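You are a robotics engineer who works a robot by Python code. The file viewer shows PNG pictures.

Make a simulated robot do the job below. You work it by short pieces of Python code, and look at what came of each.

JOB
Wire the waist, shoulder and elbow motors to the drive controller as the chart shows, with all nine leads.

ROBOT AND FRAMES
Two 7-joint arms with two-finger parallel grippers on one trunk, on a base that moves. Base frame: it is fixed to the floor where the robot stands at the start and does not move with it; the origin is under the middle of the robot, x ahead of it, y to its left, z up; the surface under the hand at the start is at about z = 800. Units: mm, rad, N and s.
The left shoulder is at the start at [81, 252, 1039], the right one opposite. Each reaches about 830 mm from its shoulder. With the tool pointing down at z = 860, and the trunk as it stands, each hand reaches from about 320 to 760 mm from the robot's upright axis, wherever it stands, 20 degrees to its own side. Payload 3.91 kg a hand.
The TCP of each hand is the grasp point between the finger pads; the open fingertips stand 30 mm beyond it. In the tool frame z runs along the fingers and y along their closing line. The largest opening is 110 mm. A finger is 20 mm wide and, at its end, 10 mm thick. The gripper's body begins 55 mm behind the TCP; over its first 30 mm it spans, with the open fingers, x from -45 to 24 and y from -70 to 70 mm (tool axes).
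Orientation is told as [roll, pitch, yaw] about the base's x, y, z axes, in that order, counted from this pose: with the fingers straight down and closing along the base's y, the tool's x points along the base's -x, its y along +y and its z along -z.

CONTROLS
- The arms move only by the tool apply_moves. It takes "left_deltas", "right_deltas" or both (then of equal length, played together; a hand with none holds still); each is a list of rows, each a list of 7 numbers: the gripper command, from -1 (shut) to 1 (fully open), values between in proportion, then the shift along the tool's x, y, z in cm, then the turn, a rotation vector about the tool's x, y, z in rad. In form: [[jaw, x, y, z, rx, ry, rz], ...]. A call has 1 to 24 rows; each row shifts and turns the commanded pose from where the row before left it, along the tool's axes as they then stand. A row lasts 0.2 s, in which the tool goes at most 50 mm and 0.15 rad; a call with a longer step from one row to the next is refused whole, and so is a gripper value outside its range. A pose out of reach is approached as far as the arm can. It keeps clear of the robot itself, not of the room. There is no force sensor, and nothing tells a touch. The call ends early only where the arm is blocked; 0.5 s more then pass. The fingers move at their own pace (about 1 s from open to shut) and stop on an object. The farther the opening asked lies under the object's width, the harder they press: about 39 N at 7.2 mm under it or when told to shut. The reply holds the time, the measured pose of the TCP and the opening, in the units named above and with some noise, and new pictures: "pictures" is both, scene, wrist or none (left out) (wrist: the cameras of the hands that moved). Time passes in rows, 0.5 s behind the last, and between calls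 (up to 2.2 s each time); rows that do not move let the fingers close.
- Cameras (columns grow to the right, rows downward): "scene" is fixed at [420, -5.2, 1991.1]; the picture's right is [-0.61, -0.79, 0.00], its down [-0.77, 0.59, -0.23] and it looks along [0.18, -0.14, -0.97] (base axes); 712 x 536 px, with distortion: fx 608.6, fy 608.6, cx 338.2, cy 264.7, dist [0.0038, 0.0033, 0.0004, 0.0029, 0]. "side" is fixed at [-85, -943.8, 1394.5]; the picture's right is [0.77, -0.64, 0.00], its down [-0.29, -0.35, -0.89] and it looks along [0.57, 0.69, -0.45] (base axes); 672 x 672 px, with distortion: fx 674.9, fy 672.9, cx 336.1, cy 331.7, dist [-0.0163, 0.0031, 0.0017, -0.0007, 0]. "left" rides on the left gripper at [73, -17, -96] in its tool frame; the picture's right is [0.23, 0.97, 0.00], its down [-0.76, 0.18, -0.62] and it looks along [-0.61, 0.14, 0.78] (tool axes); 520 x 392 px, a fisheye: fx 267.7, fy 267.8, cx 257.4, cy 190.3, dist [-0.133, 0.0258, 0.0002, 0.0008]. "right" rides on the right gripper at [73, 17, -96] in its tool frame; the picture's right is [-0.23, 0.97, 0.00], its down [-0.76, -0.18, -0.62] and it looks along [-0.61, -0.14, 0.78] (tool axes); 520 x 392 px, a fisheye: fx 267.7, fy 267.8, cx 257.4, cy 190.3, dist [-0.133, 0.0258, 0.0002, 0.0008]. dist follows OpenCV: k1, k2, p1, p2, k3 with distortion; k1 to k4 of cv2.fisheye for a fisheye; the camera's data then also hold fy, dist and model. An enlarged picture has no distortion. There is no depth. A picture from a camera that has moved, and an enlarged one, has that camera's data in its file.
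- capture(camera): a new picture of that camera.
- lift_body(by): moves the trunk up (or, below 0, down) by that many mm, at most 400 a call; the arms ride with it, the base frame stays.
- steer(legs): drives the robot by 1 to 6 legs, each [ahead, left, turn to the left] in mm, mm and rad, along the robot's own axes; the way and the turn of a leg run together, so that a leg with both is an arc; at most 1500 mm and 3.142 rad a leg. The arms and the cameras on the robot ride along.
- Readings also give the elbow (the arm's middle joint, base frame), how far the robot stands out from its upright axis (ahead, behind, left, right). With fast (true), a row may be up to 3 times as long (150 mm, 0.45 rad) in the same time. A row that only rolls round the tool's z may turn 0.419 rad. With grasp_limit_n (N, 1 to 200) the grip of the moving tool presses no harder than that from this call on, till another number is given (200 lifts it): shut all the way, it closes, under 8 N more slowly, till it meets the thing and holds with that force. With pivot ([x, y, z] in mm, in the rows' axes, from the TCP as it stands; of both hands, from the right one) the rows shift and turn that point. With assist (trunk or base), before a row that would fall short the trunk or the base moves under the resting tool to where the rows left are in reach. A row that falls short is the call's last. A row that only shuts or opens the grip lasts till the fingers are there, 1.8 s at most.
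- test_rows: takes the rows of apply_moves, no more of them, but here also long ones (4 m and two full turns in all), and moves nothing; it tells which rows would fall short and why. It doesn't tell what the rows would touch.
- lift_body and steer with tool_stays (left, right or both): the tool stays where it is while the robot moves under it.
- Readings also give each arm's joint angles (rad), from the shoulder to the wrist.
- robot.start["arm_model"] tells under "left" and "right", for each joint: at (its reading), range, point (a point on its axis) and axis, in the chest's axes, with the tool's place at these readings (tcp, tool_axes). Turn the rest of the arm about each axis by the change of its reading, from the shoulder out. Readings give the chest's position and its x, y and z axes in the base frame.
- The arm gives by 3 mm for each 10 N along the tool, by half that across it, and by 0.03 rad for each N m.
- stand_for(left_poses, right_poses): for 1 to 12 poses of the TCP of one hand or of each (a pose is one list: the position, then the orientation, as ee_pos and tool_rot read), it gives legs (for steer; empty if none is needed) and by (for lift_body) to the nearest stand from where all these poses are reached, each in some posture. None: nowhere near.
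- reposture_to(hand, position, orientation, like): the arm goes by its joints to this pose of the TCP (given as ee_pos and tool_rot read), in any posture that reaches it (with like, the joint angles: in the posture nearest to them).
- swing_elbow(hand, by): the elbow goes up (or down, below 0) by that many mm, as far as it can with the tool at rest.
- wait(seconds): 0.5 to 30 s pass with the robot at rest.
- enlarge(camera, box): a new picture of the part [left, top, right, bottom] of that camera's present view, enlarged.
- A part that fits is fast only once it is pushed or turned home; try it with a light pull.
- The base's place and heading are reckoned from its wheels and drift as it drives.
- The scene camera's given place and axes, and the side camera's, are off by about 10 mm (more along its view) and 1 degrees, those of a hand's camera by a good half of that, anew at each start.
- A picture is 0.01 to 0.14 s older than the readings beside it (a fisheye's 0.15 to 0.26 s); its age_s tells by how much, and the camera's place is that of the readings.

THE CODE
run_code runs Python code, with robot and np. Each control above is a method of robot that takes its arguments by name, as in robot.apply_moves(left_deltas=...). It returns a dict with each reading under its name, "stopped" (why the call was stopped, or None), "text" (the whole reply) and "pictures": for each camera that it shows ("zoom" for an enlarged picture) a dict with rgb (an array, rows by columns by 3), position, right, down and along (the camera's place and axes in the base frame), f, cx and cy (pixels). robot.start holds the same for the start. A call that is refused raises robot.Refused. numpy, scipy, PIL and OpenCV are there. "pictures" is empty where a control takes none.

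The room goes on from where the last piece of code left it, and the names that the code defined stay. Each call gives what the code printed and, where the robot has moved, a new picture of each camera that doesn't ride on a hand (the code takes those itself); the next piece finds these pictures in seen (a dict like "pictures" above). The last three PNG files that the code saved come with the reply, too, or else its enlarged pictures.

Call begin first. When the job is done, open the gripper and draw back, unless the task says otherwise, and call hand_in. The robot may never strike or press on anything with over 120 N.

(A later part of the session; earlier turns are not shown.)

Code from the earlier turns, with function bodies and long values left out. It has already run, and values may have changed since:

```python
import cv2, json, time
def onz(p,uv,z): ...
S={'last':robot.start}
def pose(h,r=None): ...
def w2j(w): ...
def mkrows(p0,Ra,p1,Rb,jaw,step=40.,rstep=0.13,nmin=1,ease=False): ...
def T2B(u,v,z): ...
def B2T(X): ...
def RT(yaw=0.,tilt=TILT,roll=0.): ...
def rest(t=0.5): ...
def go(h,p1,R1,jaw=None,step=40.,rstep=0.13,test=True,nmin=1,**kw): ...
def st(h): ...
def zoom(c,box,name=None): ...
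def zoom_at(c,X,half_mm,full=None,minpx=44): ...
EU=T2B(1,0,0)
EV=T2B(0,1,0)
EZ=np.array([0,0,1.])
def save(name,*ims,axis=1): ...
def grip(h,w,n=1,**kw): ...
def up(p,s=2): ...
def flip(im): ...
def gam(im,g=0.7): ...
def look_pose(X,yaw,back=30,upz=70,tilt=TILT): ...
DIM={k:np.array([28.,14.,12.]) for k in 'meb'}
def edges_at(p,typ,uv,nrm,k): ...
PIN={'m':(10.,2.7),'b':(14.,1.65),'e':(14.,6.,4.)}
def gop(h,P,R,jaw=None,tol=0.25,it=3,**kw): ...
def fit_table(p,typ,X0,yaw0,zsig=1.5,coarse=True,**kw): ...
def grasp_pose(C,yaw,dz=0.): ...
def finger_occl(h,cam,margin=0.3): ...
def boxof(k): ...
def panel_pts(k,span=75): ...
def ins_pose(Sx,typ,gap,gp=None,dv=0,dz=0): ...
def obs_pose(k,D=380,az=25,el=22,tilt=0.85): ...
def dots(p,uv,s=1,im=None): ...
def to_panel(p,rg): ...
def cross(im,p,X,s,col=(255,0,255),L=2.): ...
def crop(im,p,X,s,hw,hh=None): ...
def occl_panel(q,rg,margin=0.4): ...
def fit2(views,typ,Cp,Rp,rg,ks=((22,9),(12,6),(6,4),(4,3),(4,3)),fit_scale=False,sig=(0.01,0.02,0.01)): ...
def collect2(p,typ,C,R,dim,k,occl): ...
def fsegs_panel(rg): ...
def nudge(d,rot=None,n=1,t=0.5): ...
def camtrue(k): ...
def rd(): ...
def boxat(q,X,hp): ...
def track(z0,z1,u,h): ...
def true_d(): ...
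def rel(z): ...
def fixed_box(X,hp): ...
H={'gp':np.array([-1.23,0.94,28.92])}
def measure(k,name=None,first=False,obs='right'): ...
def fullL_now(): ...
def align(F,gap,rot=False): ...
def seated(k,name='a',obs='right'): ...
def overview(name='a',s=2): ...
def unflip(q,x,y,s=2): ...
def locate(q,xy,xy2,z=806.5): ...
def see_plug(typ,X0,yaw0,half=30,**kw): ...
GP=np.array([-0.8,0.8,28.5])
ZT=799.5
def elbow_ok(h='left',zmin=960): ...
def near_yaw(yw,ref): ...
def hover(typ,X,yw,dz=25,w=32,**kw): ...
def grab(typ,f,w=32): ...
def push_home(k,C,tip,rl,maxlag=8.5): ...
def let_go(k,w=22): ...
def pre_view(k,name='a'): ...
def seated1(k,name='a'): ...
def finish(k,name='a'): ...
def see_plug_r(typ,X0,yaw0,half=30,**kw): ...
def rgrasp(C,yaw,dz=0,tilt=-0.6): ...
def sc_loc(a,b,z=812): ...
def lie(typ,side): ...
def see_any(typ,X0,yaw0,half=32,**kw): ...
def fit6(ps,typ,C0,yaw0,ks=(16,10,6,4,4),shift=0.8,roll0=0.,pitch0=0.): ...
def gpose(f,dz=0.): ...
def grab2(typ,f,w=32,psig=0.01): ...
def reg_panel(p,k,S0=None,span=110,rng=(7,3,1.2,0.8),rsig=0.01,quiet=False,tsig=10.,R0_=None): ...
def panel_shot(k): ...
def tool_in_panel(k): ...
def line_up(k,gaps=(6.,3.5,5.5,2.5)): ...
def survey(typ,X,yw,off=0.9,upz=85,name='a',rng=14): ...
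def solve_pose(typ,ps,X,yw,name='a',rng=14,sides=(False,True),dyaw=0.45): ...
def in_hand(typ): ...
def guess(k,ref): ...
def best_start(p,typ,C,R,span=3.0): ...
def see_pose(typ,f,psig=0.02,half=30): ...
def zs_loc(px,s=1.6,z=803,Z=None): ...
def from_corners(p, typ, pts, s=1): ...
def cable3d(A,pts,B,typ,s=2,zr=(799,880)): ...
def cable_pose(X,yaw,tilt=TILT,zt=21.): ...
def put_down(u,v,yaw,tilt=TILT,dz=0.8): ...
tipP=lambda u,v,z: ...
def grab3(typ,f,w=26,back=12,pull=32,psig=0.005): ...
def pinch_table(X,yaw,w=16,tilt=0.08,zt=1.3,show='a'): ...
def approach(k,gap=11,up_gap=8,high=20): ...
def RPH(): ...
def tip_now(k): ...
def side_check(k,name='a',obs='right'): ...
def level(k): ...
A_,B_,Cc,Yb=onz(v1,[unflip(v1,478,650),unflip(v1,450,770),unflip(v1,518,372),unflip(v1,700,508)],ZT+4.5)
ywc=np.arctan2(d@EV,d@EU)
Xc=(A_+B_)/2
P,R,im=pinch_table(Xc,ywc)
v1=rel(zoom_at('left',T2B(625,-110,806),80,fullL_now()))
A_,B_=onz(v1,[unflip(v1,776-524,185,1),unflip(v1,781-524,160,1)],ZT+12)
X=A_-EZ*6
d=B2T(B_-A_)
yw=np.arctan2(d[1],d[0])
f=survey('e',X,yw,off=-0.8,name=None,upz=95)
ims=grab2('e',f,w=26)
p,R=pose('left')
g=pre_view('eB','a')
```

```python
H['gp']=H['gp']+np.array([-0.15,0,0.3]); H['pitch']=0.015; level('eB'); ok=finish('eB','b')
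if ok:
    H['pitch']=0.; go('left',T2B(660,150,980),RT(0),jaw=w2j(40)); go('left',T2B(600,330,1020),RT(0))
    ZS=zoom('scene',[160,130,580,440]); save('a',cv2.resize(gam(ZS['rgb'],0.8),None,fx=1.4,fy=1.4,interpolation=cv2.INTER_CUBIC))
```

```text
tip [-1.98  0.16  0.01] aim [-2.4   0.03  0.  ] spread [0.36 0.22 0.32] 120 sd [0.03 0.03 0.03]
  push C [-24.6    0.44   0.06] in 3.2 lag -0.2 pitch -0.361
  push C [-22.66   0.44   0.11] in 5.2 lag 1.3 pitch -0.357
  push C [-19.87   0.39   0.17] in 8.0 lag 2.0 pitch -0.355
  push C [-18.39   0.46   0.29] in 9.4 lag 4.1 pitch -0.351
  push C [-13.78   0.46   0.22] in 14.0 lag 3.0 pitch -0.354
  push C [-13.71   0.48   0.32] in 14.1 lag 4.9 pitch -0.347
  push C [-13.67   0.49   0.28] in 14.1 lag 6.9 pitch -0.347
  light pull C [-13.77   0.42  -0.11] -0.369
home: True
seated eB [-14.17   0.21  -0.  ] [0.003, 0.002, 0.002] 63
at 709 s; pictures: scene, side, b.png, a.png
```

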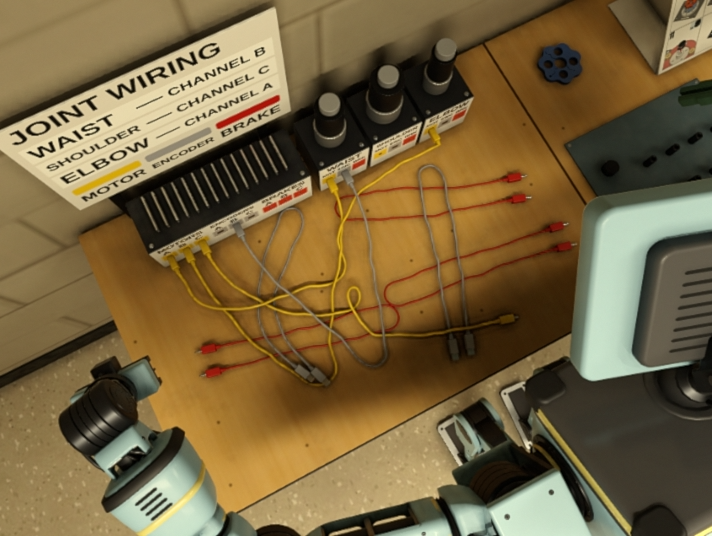

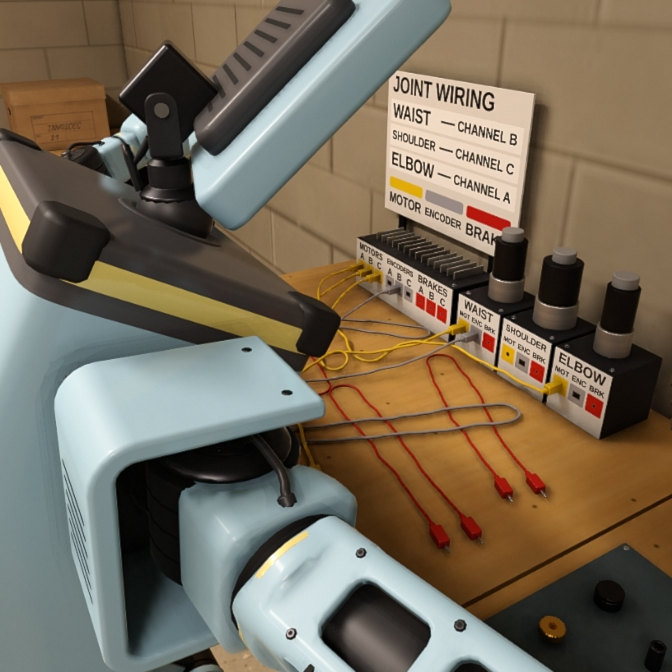

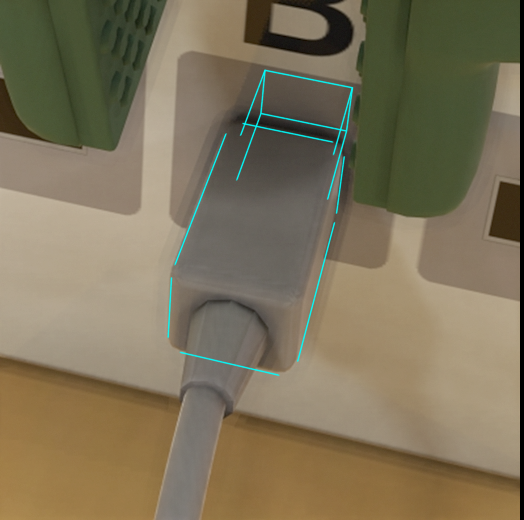

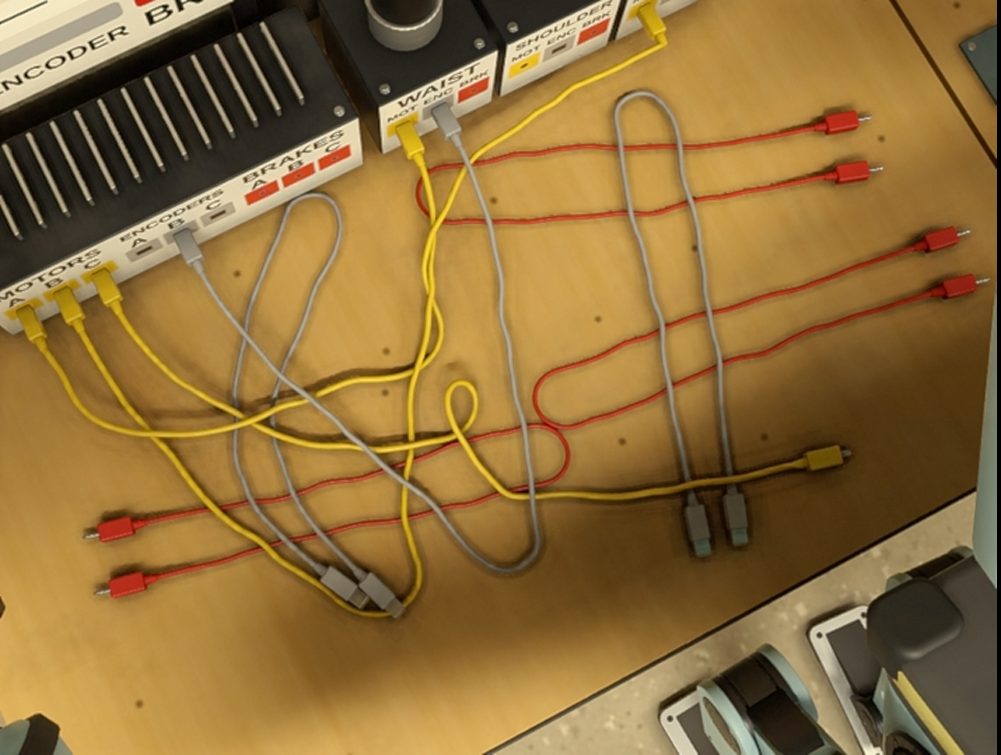

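```python
X,yw=sc_loc((507,319),(518,318)); print(B2T(X),yw)
go('left',T2B(560,0,1000),RT(-0.8)); go('left',T2B(480,-280,930),RT(-2.0))
f=survey('m',X,yw,off=-0.8,name='b'); st('left')
assert f['bad']<0.6
ims=grab2('m',f,w=30); H['pitch']=0.
go('left',T2B(470,-300,930),RT(-1.6),step=25); go('left',T2B(610,-250,950),RT(-0.5),step=25)
approach('mS',8,up_gap=4); g=pre_view('mS'); print(H['gp'])
```

```text
[ 403.04 -303.68  806.  ] -1.9622545087235144
flat ypr [-1.823, 0.007, -0.024] [[408.3, -303.4, 805.2], [407.6, -305.2, 806.0]] err 0.41 n 129
side ypr [-1.835, -0.104, -0.053] [[412.6, -300.1, 811.8], [409.2, -295.5, 816.6]] err 0.99 n 119
left uvz [ 402.46 -304.96  875.6 ] rpy [-0.001, -0.354, -1.965] w 69.9 q [1.918, 0.56, -1.506, 2.403, 1.484, -1.316, -0.14] elb [ 479.   59. 1025.] t 718.7
plug [ 407.95 -305.37  804.54] ypr [-1.828, 0.005, -0.017] med 0.24 n 64
plug [ 408.3  -304.66  805.48] ypr [-1.827, 0.003, -0.015] med 0.22 n 61
plug [ 408.54 -306.53  805.87] ypr [-1.828, 0.0, -0.013] med 0.28 n 62
before closing, in tool [-0.21  1.32 28.25]
width 13.8
in hand [-0.06  0.95 27.91] shift [-0.26  0.    0.27] pitch 0.016 n 40 med 0.36
panel mS [ 808.15 -233.2   847.83] rot [-0.004, 0.013, 0.015] n 66 med 0.025 sd [0.33 0.11 0.24]
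left uvz [ 765.91 -234.69  875.8 ] rpy [-0.008, -0.331, 0.021] w 13.8 q [2.009, 0.374, -1.492, 1.346, 1.196, -1.4, 1.005] elb [ 506.    1. 1053.] t 734.0
tip [-9.36 -0.12  0.35] 66 0.023
in hand [ 0.24  0.95 27.47] shift [-0.43 -0.    0.32] pitch -0.022 n 43 med 0.33
[-0.06  0.95 27.91]
at 734 s; pictures: scene, side, b.png, a.png
```

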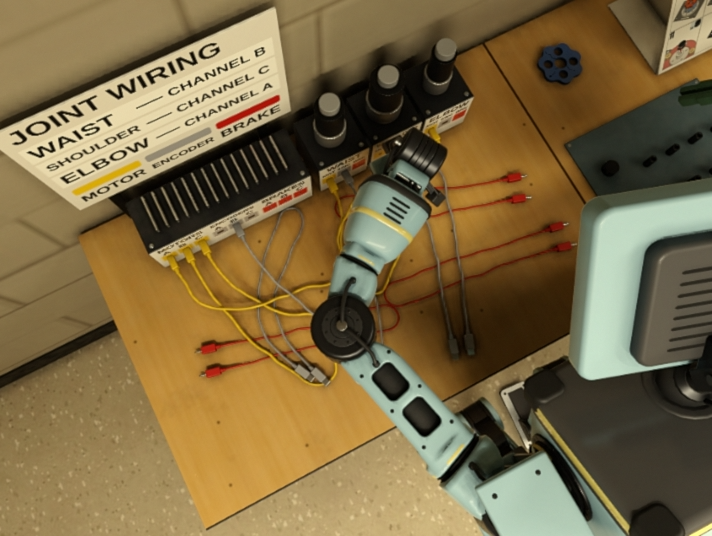

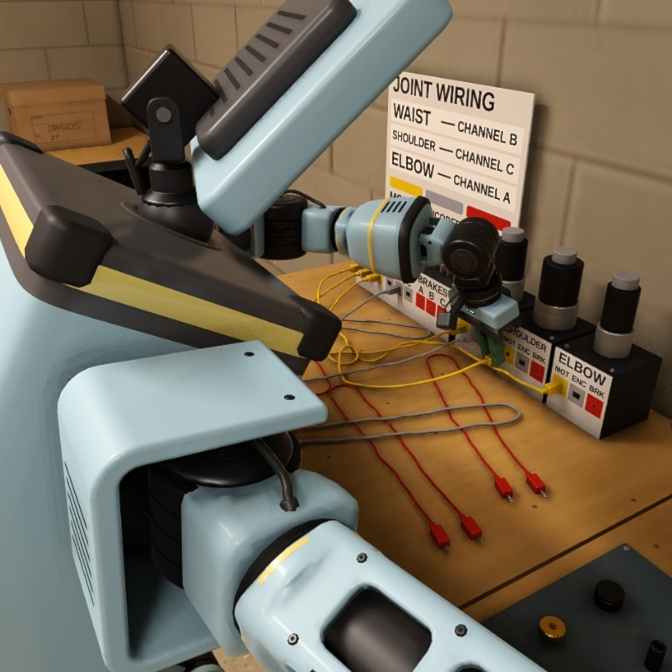

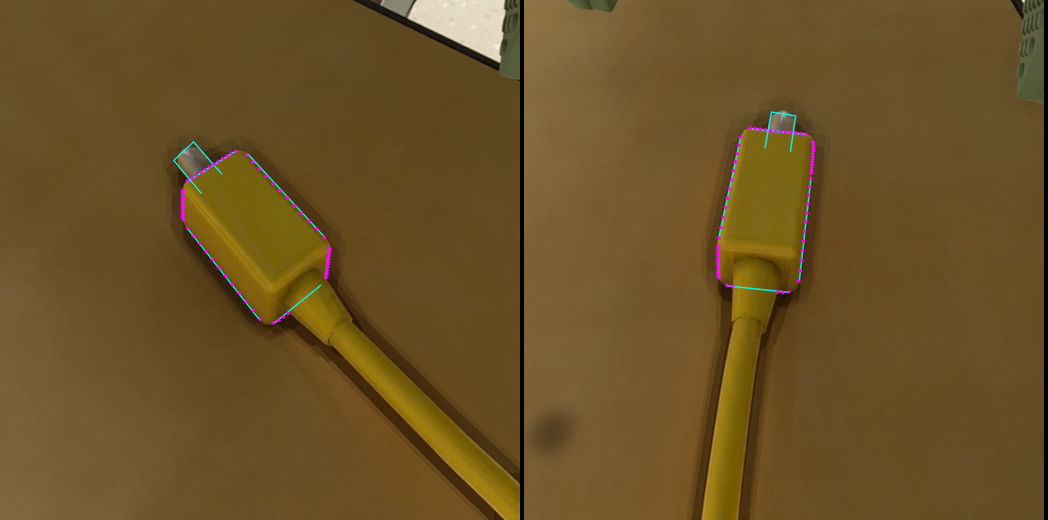

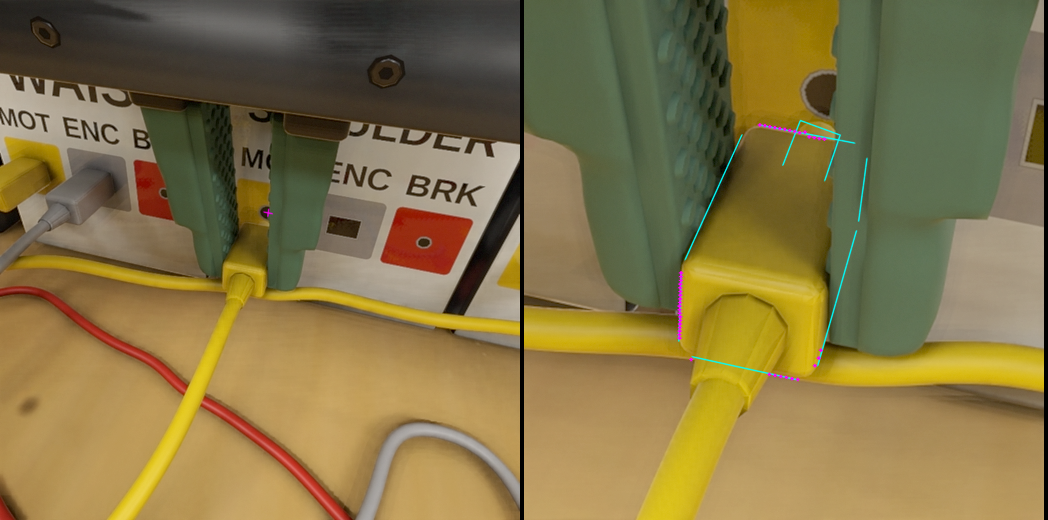

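```python
import inspect
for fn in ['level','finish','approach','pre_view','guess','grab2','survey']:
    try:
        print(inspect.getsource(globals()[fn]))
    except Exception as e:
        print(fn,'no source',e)
print(st('left'))
print(H)
pre_view('mS','pv.png')
```

```text
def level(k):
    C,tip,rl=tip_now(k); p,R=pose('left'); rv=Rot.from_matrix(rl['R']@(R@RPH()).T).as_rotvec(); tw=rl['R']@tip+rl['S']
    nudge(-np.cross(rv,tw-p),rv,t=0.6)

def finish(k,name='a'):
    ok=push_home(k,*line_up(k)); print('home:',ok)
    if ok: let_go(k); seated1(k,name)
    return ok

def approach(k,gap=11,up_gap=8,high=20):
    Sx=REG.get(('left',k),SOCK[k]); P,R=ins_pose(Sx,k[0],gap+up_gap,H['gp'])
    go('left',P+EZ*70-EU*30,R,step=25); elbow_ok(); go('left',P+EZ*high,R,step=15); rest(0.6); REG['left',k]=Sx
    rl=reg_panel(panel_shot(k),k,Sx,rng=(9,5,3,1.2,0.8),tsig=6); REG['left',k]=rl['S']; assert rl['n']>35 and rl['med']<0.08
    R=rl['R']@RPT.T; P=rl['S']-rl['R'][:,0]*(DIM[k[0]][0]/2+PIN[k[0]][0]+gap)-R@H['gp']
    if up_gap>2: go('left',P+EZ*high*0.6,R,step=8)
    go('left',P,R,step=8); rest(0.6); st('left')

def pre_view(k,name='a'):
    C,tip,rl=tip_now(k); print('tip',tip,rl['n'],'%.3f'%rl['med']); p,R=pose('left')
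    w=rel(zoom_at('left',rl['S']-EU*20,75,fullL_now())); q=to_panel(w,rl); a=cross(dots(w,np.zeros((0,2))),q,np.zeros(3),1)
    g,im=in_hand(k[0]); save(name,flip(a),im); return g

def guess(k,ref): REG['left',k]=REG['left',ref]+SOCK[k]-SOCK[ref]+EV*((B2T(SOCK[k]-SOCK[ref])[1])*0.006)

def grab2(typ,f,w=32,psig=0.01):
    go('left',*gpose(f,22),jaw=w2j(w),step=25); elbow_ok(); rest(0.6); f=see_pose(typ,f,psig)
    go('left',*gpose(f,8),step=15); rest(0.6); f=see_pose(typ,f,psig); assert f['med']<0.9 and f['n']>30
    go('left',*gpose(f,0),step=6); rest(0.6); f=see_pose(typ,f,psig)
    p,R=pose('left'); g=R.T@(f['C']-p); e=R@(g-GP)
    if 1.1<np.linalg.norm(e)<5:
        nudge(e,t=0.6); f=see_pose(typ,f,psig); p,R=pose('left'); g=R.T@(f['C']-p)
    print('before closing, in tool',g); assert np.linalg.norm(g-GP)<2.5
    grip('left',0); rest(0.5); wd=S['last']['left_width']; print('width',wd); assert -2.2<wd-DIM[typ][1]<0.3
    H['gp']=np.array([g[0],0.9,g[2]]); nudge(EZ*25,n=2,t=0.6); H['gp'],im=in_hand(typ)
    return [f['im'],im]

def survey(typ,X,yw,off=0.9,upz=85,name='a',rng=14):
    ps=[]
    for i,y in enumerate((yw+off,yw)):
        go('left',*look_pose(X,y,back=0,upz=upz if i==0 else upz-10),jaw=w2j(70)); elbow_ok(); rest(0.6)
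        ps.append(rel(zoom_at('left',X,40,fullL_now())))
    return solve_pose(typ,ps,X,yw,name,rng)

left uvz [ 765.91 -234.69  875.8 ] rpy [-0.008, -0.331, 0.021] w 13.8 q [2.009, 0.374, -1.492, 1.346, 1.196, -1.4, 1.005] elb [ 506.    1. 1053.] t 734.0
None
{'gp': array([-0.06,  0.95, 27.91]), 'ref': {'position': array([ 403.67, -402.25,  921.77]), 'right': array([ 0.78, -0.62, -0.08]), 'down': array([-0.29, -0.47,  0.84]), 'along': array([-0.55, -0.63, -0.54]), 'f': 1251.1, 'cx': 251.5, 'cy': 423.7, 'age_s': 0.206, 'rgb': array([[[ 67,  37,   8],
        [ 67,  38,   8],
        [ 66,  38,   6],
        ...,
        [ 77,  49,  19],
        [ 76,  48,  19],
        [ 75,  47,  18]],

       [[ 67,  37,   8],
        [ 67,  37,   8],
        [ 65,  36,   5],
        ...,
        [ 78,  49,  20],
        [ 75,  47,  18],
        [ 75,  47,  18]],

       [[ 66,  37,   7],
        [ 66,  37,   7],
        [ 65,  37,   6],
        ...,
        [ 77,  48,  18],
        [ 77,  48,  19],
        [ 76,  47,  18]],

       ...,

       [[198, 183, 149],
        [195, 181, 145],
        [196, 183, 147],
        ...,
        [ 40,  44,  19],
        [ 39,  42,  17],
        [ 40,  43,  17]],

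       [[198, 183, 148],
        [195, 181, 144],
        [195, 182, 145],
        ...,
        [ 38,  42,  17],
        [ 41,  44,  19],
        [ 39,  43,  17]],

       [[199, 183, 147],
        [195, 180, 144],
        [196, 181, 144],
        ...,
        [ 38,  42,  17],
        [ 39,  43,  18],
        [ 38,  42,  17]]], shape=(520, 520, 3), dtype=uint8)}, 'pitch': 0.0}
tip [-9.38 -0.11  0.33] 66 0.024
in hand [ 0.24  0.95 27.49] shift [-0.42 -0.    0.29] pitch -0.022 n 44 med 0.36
at 734 s; pictures: pv.png.png
```

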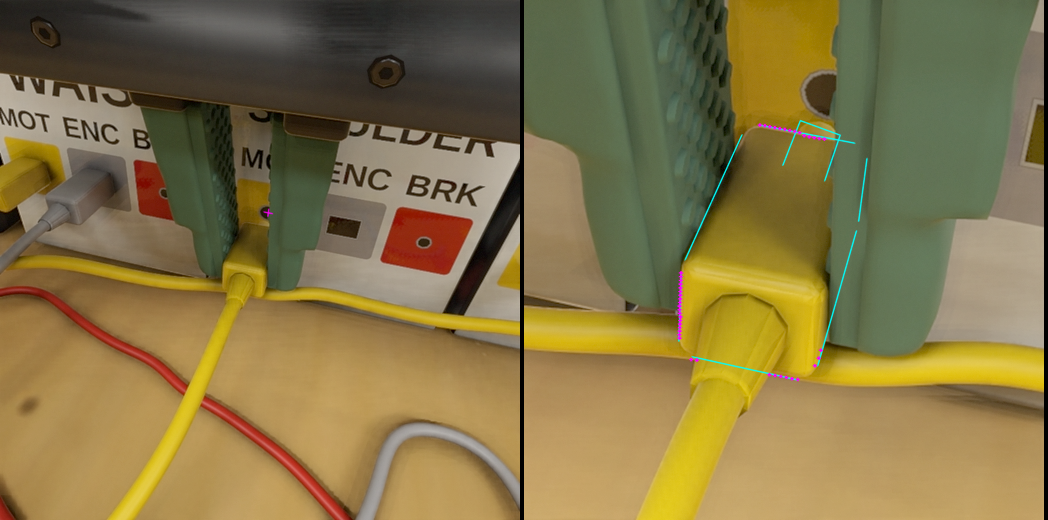

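```python
level('mS'); ok=finish('mS','a'); print(ok)
```

```text
tip [-1.81  1.04 -0.03] aim [-2.36  0.21 -0.01] spread [0.38 0.57 0.28] 66 sd [0.32 0.11 0.21]
  push C [-21.54   0.49   0.37] in 2.3 lag 0.7 pitch -0.339
  push C [-20.2    0.5    0.54] in 3.6 lag 2.9 pitch -0.334
  push C [-16.5    0.49   0.64] in 7.3 lag 2.7 pitch -0.333
  push C [-14.73   0.5    0.64] in 9.1 lag 4.4 pitch -0.331
  push C [-14.8    0.47   0.77] in 9.0 lag 6.5 pitch -0.326
  light pull C [-14.78   0.45   0.35] -0.348
home: True
seated mS [-12.37   0.61  -2.1 ] [0.03, -0.001, 0.018] 85
True
at 751 s; pictures: scene, side, a.png
```

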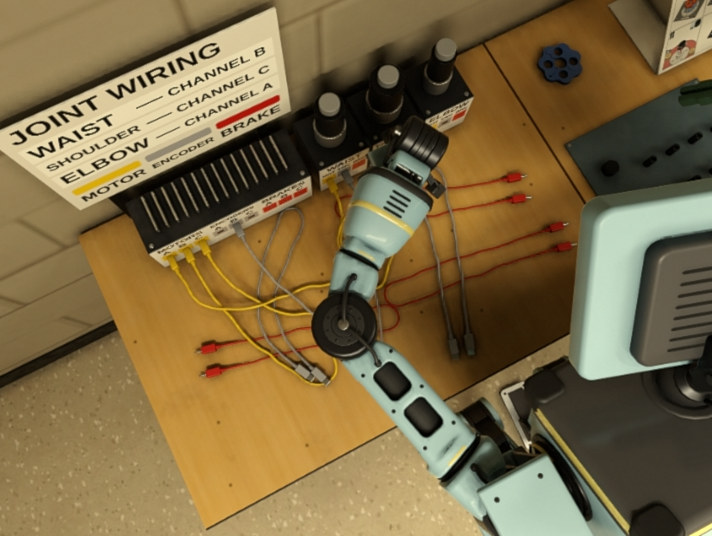

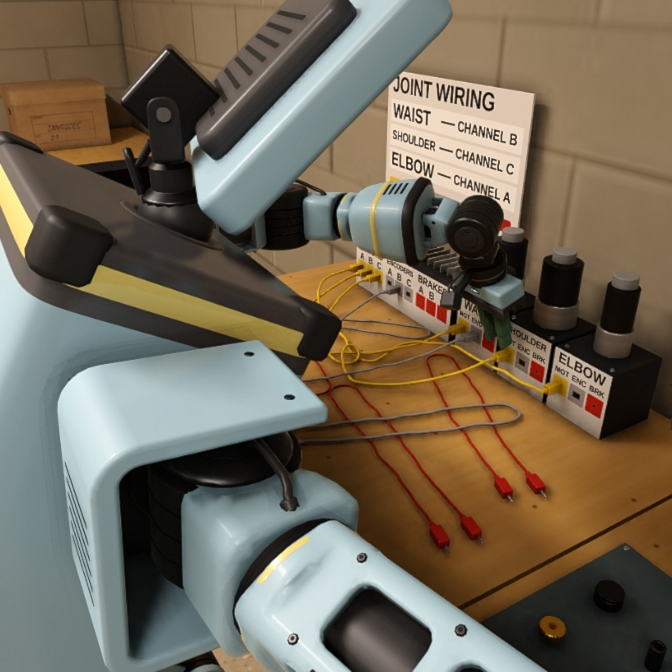

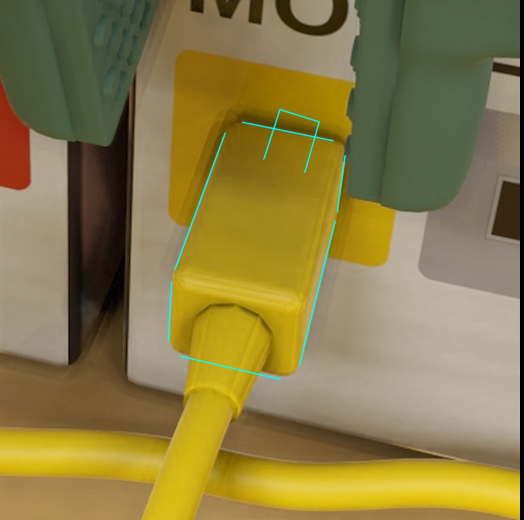

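```python
p,R=pose('left')
go('left',p+EZ*80-EU*30,R,step=30)
go('left',T2B(600,330,1020),RT(0.3),jaw=w2j(60)); rest(0.5)
z=zoom('scene',[160,130,580,440],'z1')
z2=zoom('side',[300,220,620,560],'z2')
```

```text
at 756 s; pictures: scene, side, z1.png, z2.png
```

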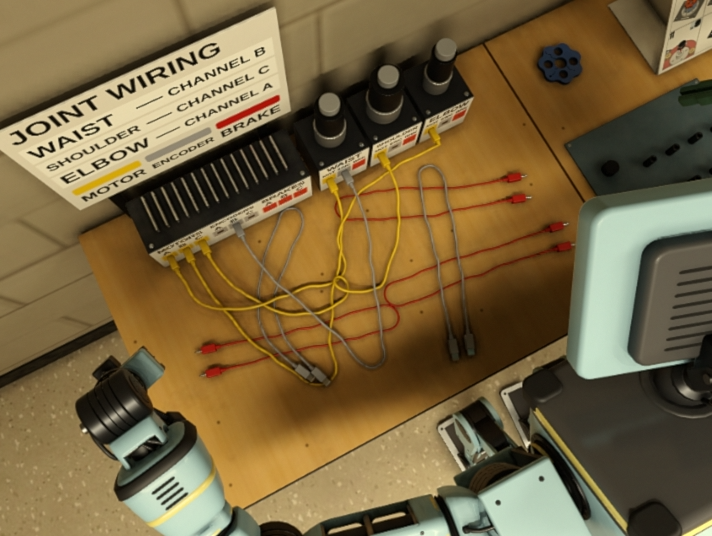

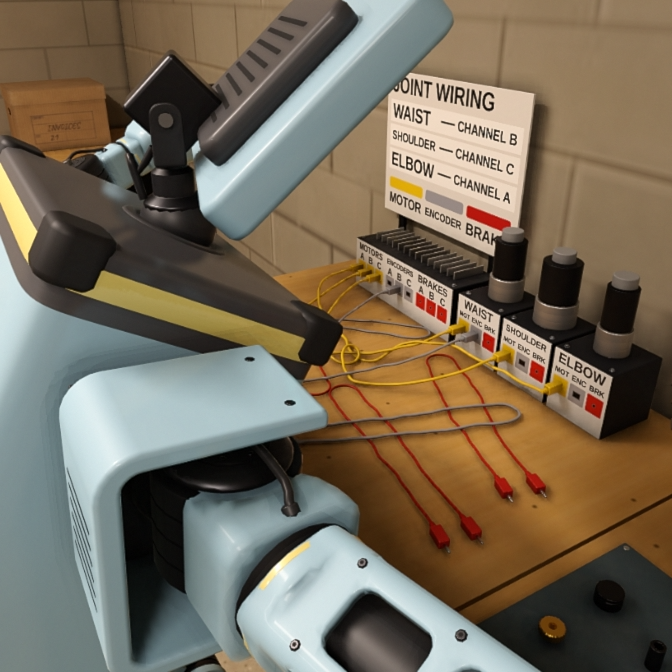

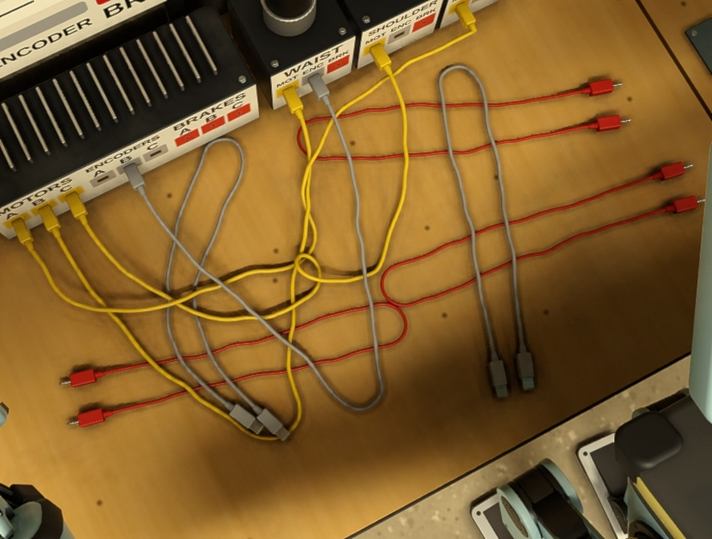

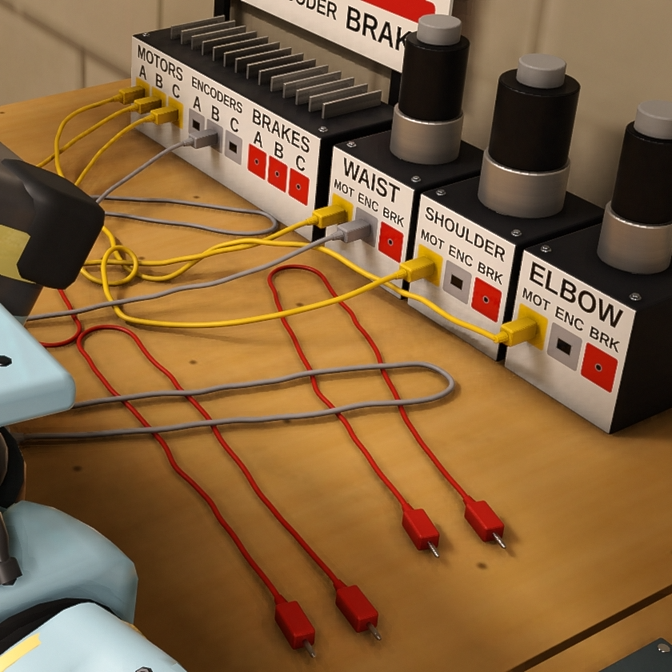

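```python
z=zoom('scene',[425,310,505,380],'z1')
print(DIM,PIN,GP)
```

```text
{'m': array([27.65, 14.95, 12.8 ]), 'e': array([27.65, 14.95, 12.8 ]), 'b': array([27.65, 14.95, 12.8 ])} {'m': (10.0, 2.7), 'b': (14.0, 1.65), 'e': (14.0, 6.0, 3.75)} [-0.8  0.8 28.5]
at 756 s; pictures: z1.png
```

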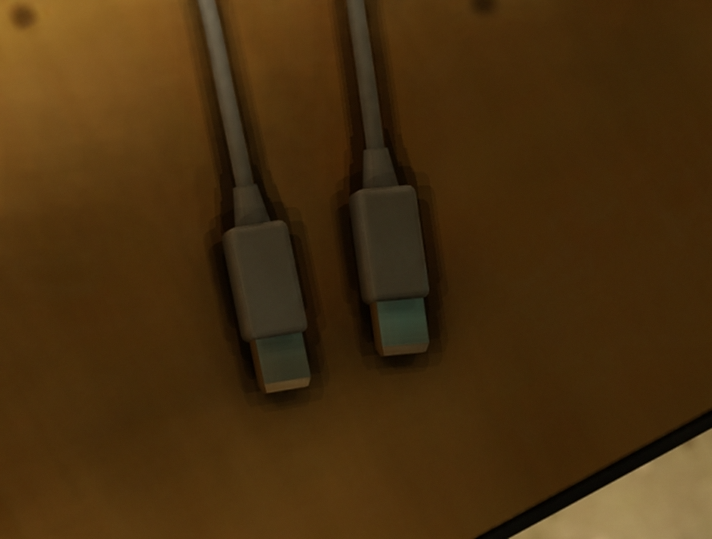

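```python
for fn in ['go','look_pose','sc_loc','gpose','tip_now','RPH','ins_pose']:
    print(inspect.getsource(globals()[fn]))
def zpx(x,y,box,W=712,Hh=539):
    return (box[0]+x*(box[2]-box[0])/W, box[1]+y*(box[3]-box[1])/Hh)
print(z['rgb'].shape,z['f'],z['cx'],z['cy'])
Xa=onz(z,(390,243),ZT+12.8); Ta=onz(z,(402,345),ZT+10); Xb=onz(z,(266,279),ZT+12.8); Tb=onz(z,(286,383),ZT+10)
for X,T in((Xa,Ta),(Xb,Tb)):
    d=B2T(T)-B2T(X); print(B2T(X),np.arctan2(d[1],d[0]))
```

```text
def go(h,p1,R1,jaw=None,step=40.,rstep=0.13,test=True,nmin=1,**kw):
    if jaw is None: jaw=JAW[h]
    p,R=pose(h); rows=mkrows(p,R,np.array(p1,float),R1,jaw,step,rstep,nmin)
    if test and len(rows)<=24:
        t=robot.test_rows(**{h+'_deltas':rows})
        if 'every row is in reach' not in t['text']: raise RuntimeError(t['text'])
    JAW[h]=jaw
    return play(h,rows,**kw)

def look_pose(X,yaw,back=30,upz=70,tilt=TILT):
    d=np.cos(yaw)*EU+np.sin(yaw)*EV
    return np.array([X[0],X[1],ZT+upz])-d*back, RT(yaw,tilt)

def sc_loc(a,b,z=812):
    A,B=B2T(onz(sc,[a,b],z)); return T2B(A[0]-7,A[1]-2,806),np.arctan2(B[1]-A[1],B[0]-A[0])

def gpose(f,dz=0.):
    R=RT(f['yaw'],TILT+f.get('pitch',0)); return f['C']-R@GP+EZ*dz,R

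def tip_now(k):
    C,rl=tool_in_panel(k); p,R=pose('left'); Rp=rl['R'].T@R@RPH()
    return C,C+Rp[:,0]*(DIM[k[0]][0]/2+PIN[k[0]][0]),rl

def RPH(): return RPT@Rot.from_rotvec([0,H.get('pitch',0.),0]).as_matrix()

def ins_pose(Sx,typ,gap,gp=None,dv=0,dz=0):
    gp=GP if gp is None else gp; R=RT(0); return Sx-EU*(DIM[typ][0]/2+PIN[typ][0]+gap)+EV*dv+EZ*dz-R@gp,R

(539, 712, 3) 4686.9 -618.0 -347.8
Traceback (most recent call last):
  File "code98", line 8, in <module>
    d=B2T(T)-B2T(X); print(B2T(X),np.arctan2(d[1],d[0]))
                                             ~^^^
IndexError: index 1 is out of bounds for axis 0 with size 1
at 756 s; pictures: none, as the robot has not moved
```

```python
def loc2(q,a,b,z=812):
    A,B=B2T(onz(q,[a,b],z)); return T2B(A[0]-7,A[1]-2,806),np.arctan2(B[1]-A[1],B[0]-A[0])
Xa,ya=loc2(z,(390,243),(402,345)); Xb,yb=loc2(z,(266,279),(286,383))
ya=near_yaw(ya,-3.3); yb=near_yaw(yb,-3.3)
print(B2T(Xa),ya,B2T(Xb),yb)
def tst(seq):
    p,R=pose('left'); rows=[]
    for P,R1 in seq:
        r=mkrows(p,R,np.array(P,float),R1,0,400,1.0,1); rows+=r; p,R=np.array(P,float),R1
    t=robot.test_rows(left_deltas=rows); print(len(rows),t['text'][:600])
tst([(T2B(560,0,1000),RT(-1.2)),(T2B(480,-200,960),RT(-2.4)),look_pose(Xa,ya+0.8,0,85),look_pose(Xa,ya,0,75),look_pose(Xa,ya,0,35)])
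```

```text
[ 399.13 -216.84  806.  ] -3.555981013050288 [ 405.8  -184.76  806.  ] -3.475795933309043
7 every row is in reach
at 756 s; pictures: scene, side
```

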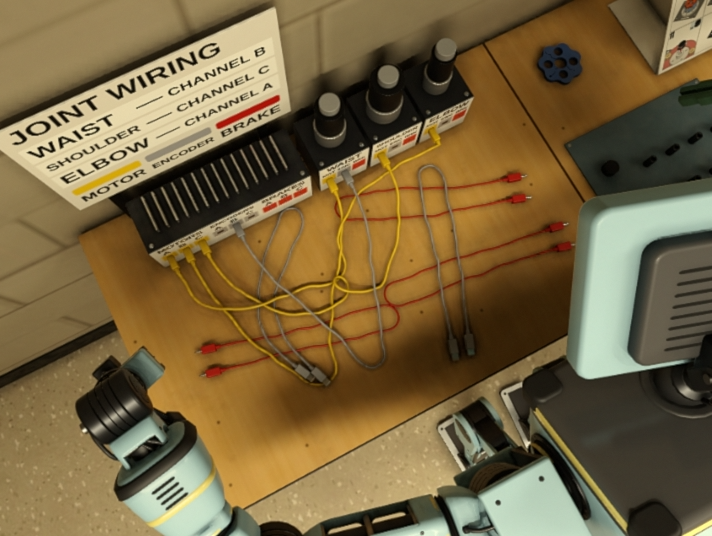

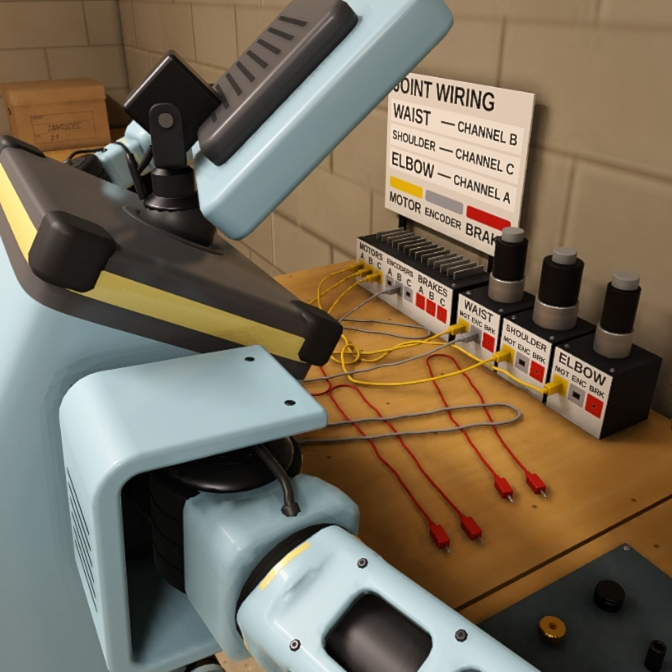

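```python
go('left',T2B(560,0,1000),RT(-1.2)); go('left',T2B(480,-200,960),RT(-2.4)); elbow_ok()
f=survey('e',Xa,ya,off=0.8,upz=85,name='a'); st('left')
```

```text
flat ypr [-3.53, 0.039, 0.084] [[401.6, -218.7, 806.3], [400.8, -217.4, 813.2]] err 0.75 n 103
side ypr [-3.525, 0.027, -0.085] [[402.0, -218.5, 806.7], [401.0, -217.6, 812.6]] err 0.91 n 99
left uvz [ 401.37 -215.75  873.4 ] rpy [0.0, -0.348, 2.729] w 69.8 q [1.937, 0.585, -1.499, 2.311, 1.785, -1.735, -1.796] elb [ 476.   64. 1032.] t 765.7
at 766 s; pictures: scene, side, a.png
```

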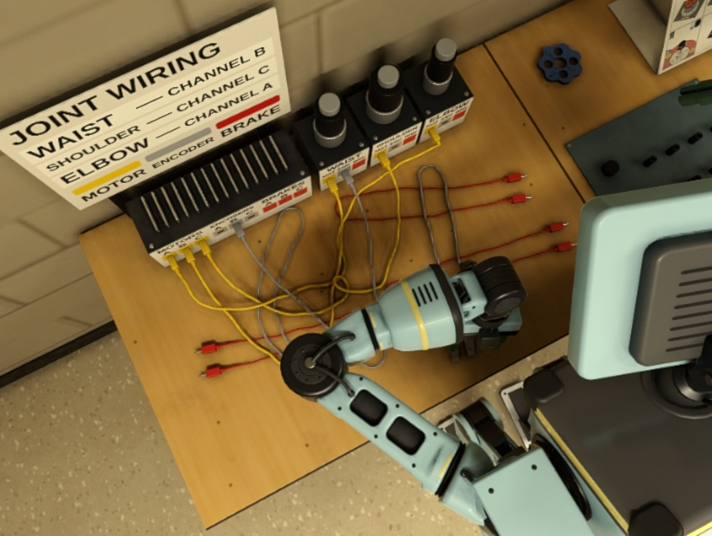

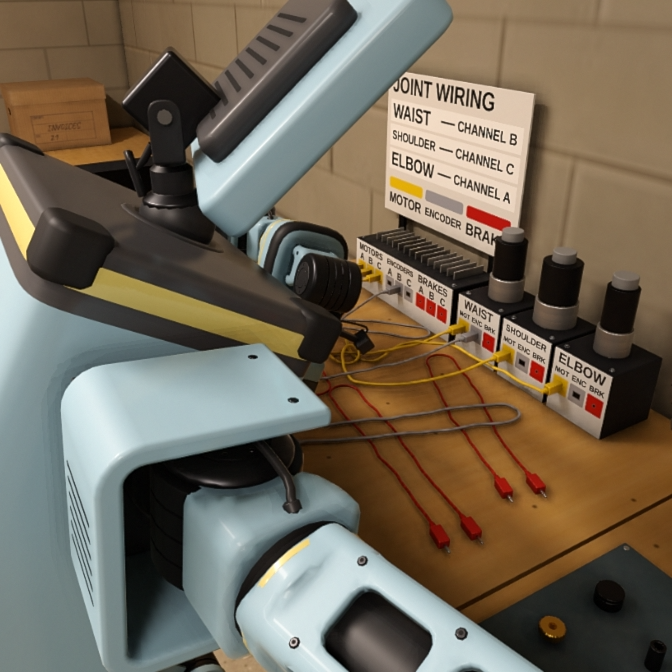

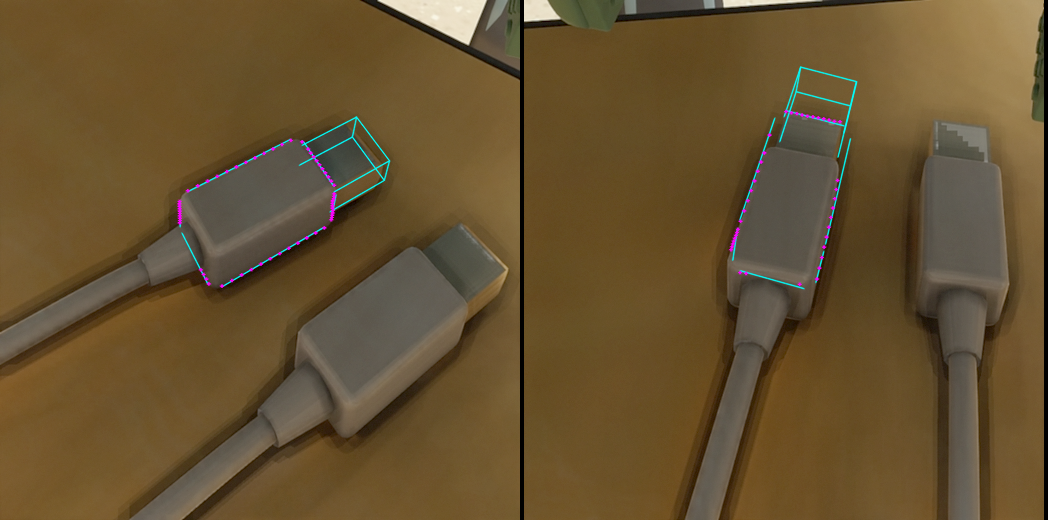

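```python
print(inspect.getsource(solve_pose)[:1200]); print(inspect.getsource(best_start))
ps=f['ps']
f=solve_pose('e',ps,T2B(401.6,-218.7,806),-3.53,'a',3)
```

```text
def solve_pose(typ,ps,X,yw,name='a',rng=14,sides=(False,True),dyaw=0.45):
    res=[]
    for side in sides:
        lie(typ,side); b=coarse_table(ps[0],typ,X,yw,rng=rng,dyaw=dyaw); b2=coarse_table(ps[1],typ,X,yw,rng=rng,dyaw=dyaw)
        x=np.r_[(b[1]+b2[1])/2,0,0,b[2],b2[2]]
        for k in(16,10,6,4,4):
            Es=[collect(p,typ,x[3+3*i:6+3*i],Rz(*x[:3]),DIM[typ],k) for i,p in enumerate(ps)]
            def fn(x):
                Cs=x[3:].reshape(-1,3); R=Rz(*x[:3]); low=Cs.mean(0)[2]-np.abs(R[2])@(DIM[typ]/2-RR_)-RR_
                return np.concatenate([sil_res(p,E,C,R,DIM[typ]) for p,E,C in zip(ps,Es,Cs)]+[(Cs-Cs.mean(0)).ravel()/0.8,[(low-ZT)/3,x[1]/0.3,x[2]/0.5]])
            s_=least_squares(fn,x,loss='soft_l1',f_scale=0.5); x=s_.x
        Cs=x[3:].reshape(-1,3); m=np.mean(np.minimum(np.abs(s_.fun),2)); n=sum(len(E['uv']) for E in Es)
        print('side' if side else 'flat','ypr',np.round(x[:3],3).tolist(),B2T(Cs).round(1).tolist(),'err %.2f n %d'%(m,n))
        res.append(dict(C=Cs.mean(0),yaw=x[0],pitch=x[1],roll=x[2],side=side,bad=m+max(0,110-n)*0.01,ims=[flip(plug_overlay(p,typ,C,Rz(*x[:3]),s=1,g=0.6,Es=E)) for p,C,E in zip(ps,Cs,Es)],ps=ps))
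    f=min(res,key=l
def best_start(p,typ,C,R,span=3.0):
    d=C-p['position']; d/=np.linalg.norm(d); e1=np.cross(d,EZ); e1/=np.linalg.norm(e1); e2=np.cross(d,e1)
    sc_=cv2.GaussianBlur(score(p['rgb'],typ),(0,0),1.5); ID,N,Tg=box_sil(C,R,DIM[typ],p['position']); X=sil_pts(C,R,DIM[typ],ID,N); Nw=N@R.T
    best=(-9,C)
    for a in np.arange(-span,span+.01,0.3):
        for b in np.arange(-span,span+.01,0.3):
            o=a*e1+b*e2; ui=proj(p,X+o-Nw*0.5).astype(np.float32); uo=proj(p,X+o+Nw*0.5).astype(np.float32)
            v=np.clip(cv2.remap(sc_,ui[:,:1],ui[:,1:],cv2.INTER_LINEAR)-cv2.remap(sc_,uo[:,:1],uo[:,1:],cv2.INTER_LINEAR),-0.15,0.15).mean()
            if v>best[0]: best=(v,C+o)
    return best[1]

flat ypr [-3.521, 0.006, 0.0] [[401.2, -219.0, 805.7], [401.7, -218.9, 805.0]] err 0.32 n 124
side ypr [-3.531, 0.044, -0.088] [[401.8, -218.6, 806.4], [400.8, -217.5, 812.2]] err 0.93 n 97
at 766 s; pictures: a.png
```

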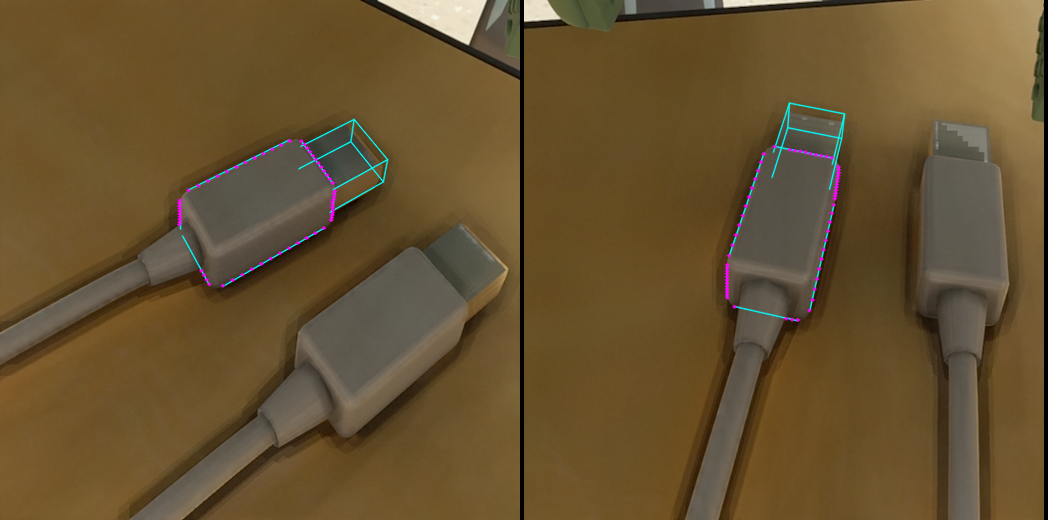

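```python
ims=grab2('e',f,w=26); H['pitch']=0.01; save('a',*ims); st('left')
```

```text
plug [ 400.81 -218.39  805.84] ypr [-3.526, 0.004, -0.004] med 0.12 n 52
plug [ 401.68 -218.12  804.86] ypr [-3.524, -0.001, -0.008] med 0.13 n 64
plug [ 400.94 -218.4   805.98] ypr [-3.524, -0.006, -0.01] med 0.26 n 64
before closing, in tool [-1.16  0.24 28.21]
width 14.1
in hand [-1.17  0.95 28.24] shift [ 0.02  0.   -0.02] pitch 0.011 n 33 med 0.17
left uvz [ 411.85 -222.97  856.8 ] rpy [-0.001, -0.346, 2.765] w 14.1 q [1.897, 0.569, -1.515, 2.262, 1.731, -1.724, -1.796] elb [ 475.   62. 1019.] t 771.9
at 772 s; pictures: scene, side, a.png
```

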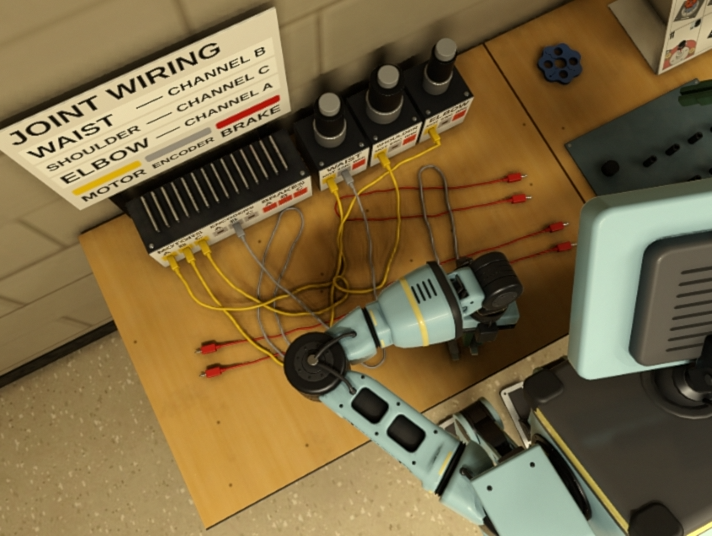

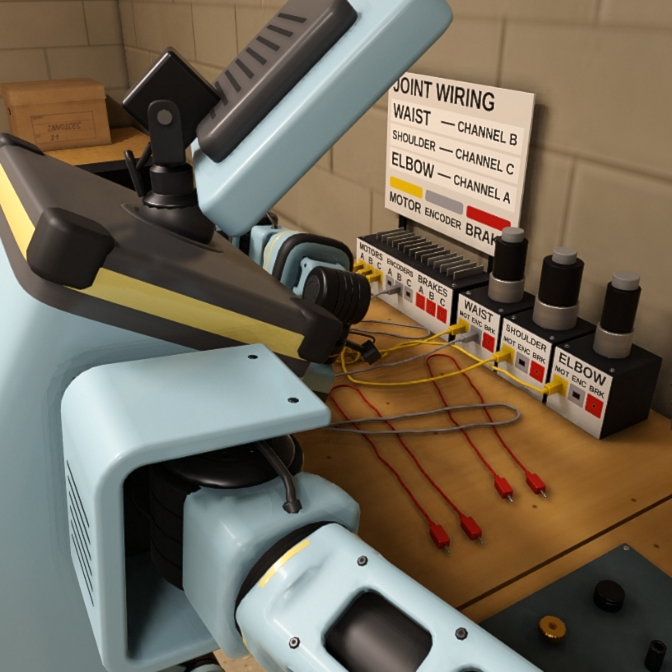

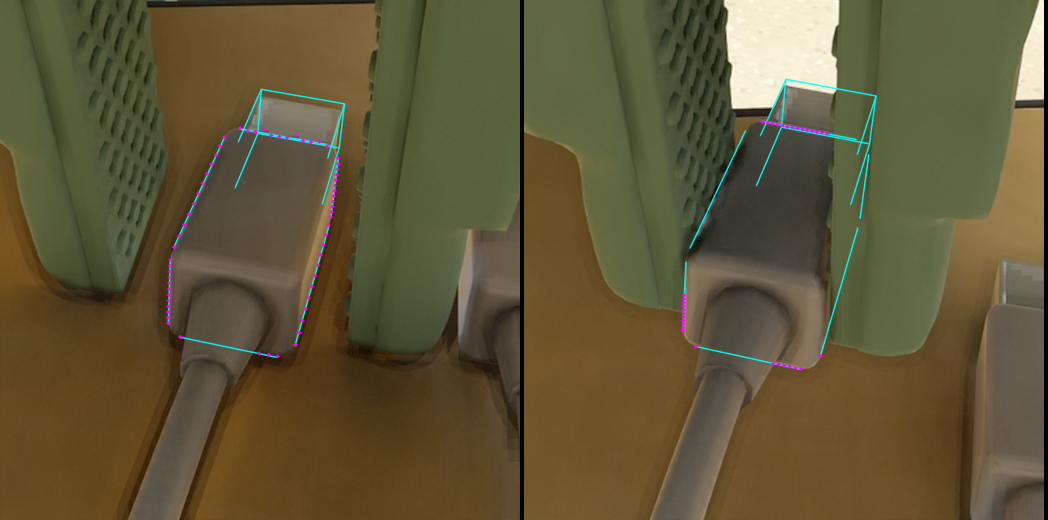

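```python
go('left',T2B(450,-270,960),RT(-3.0),step=25)
go('left',T2B(540,-330,1030),RT(-1.7),step=25); elbow_ok()
go('left',T2B(640,-260,1070),RT(-0.5),step=25)
go('left',T2B(670,-80,1060),RT(0.2),step=25); rest(0.6); st('left')
z=zoom('scene',[240,130,560,400],'z1'); z2=zoom('side',[300,200,620,520],'z2')
```

```text
left uvz [ 671.76  -80.87 1062.1 ] rpy [-0.003, -0.345, 0.194] w 14.1 q [2.564, 0.84, -1.677, 1.772, 1.597, -1.581, 1.112] elb [ 408.  139. 1181.] t 781.3
at 781 s; pictures: scene, side, z1.png, z2.png
```

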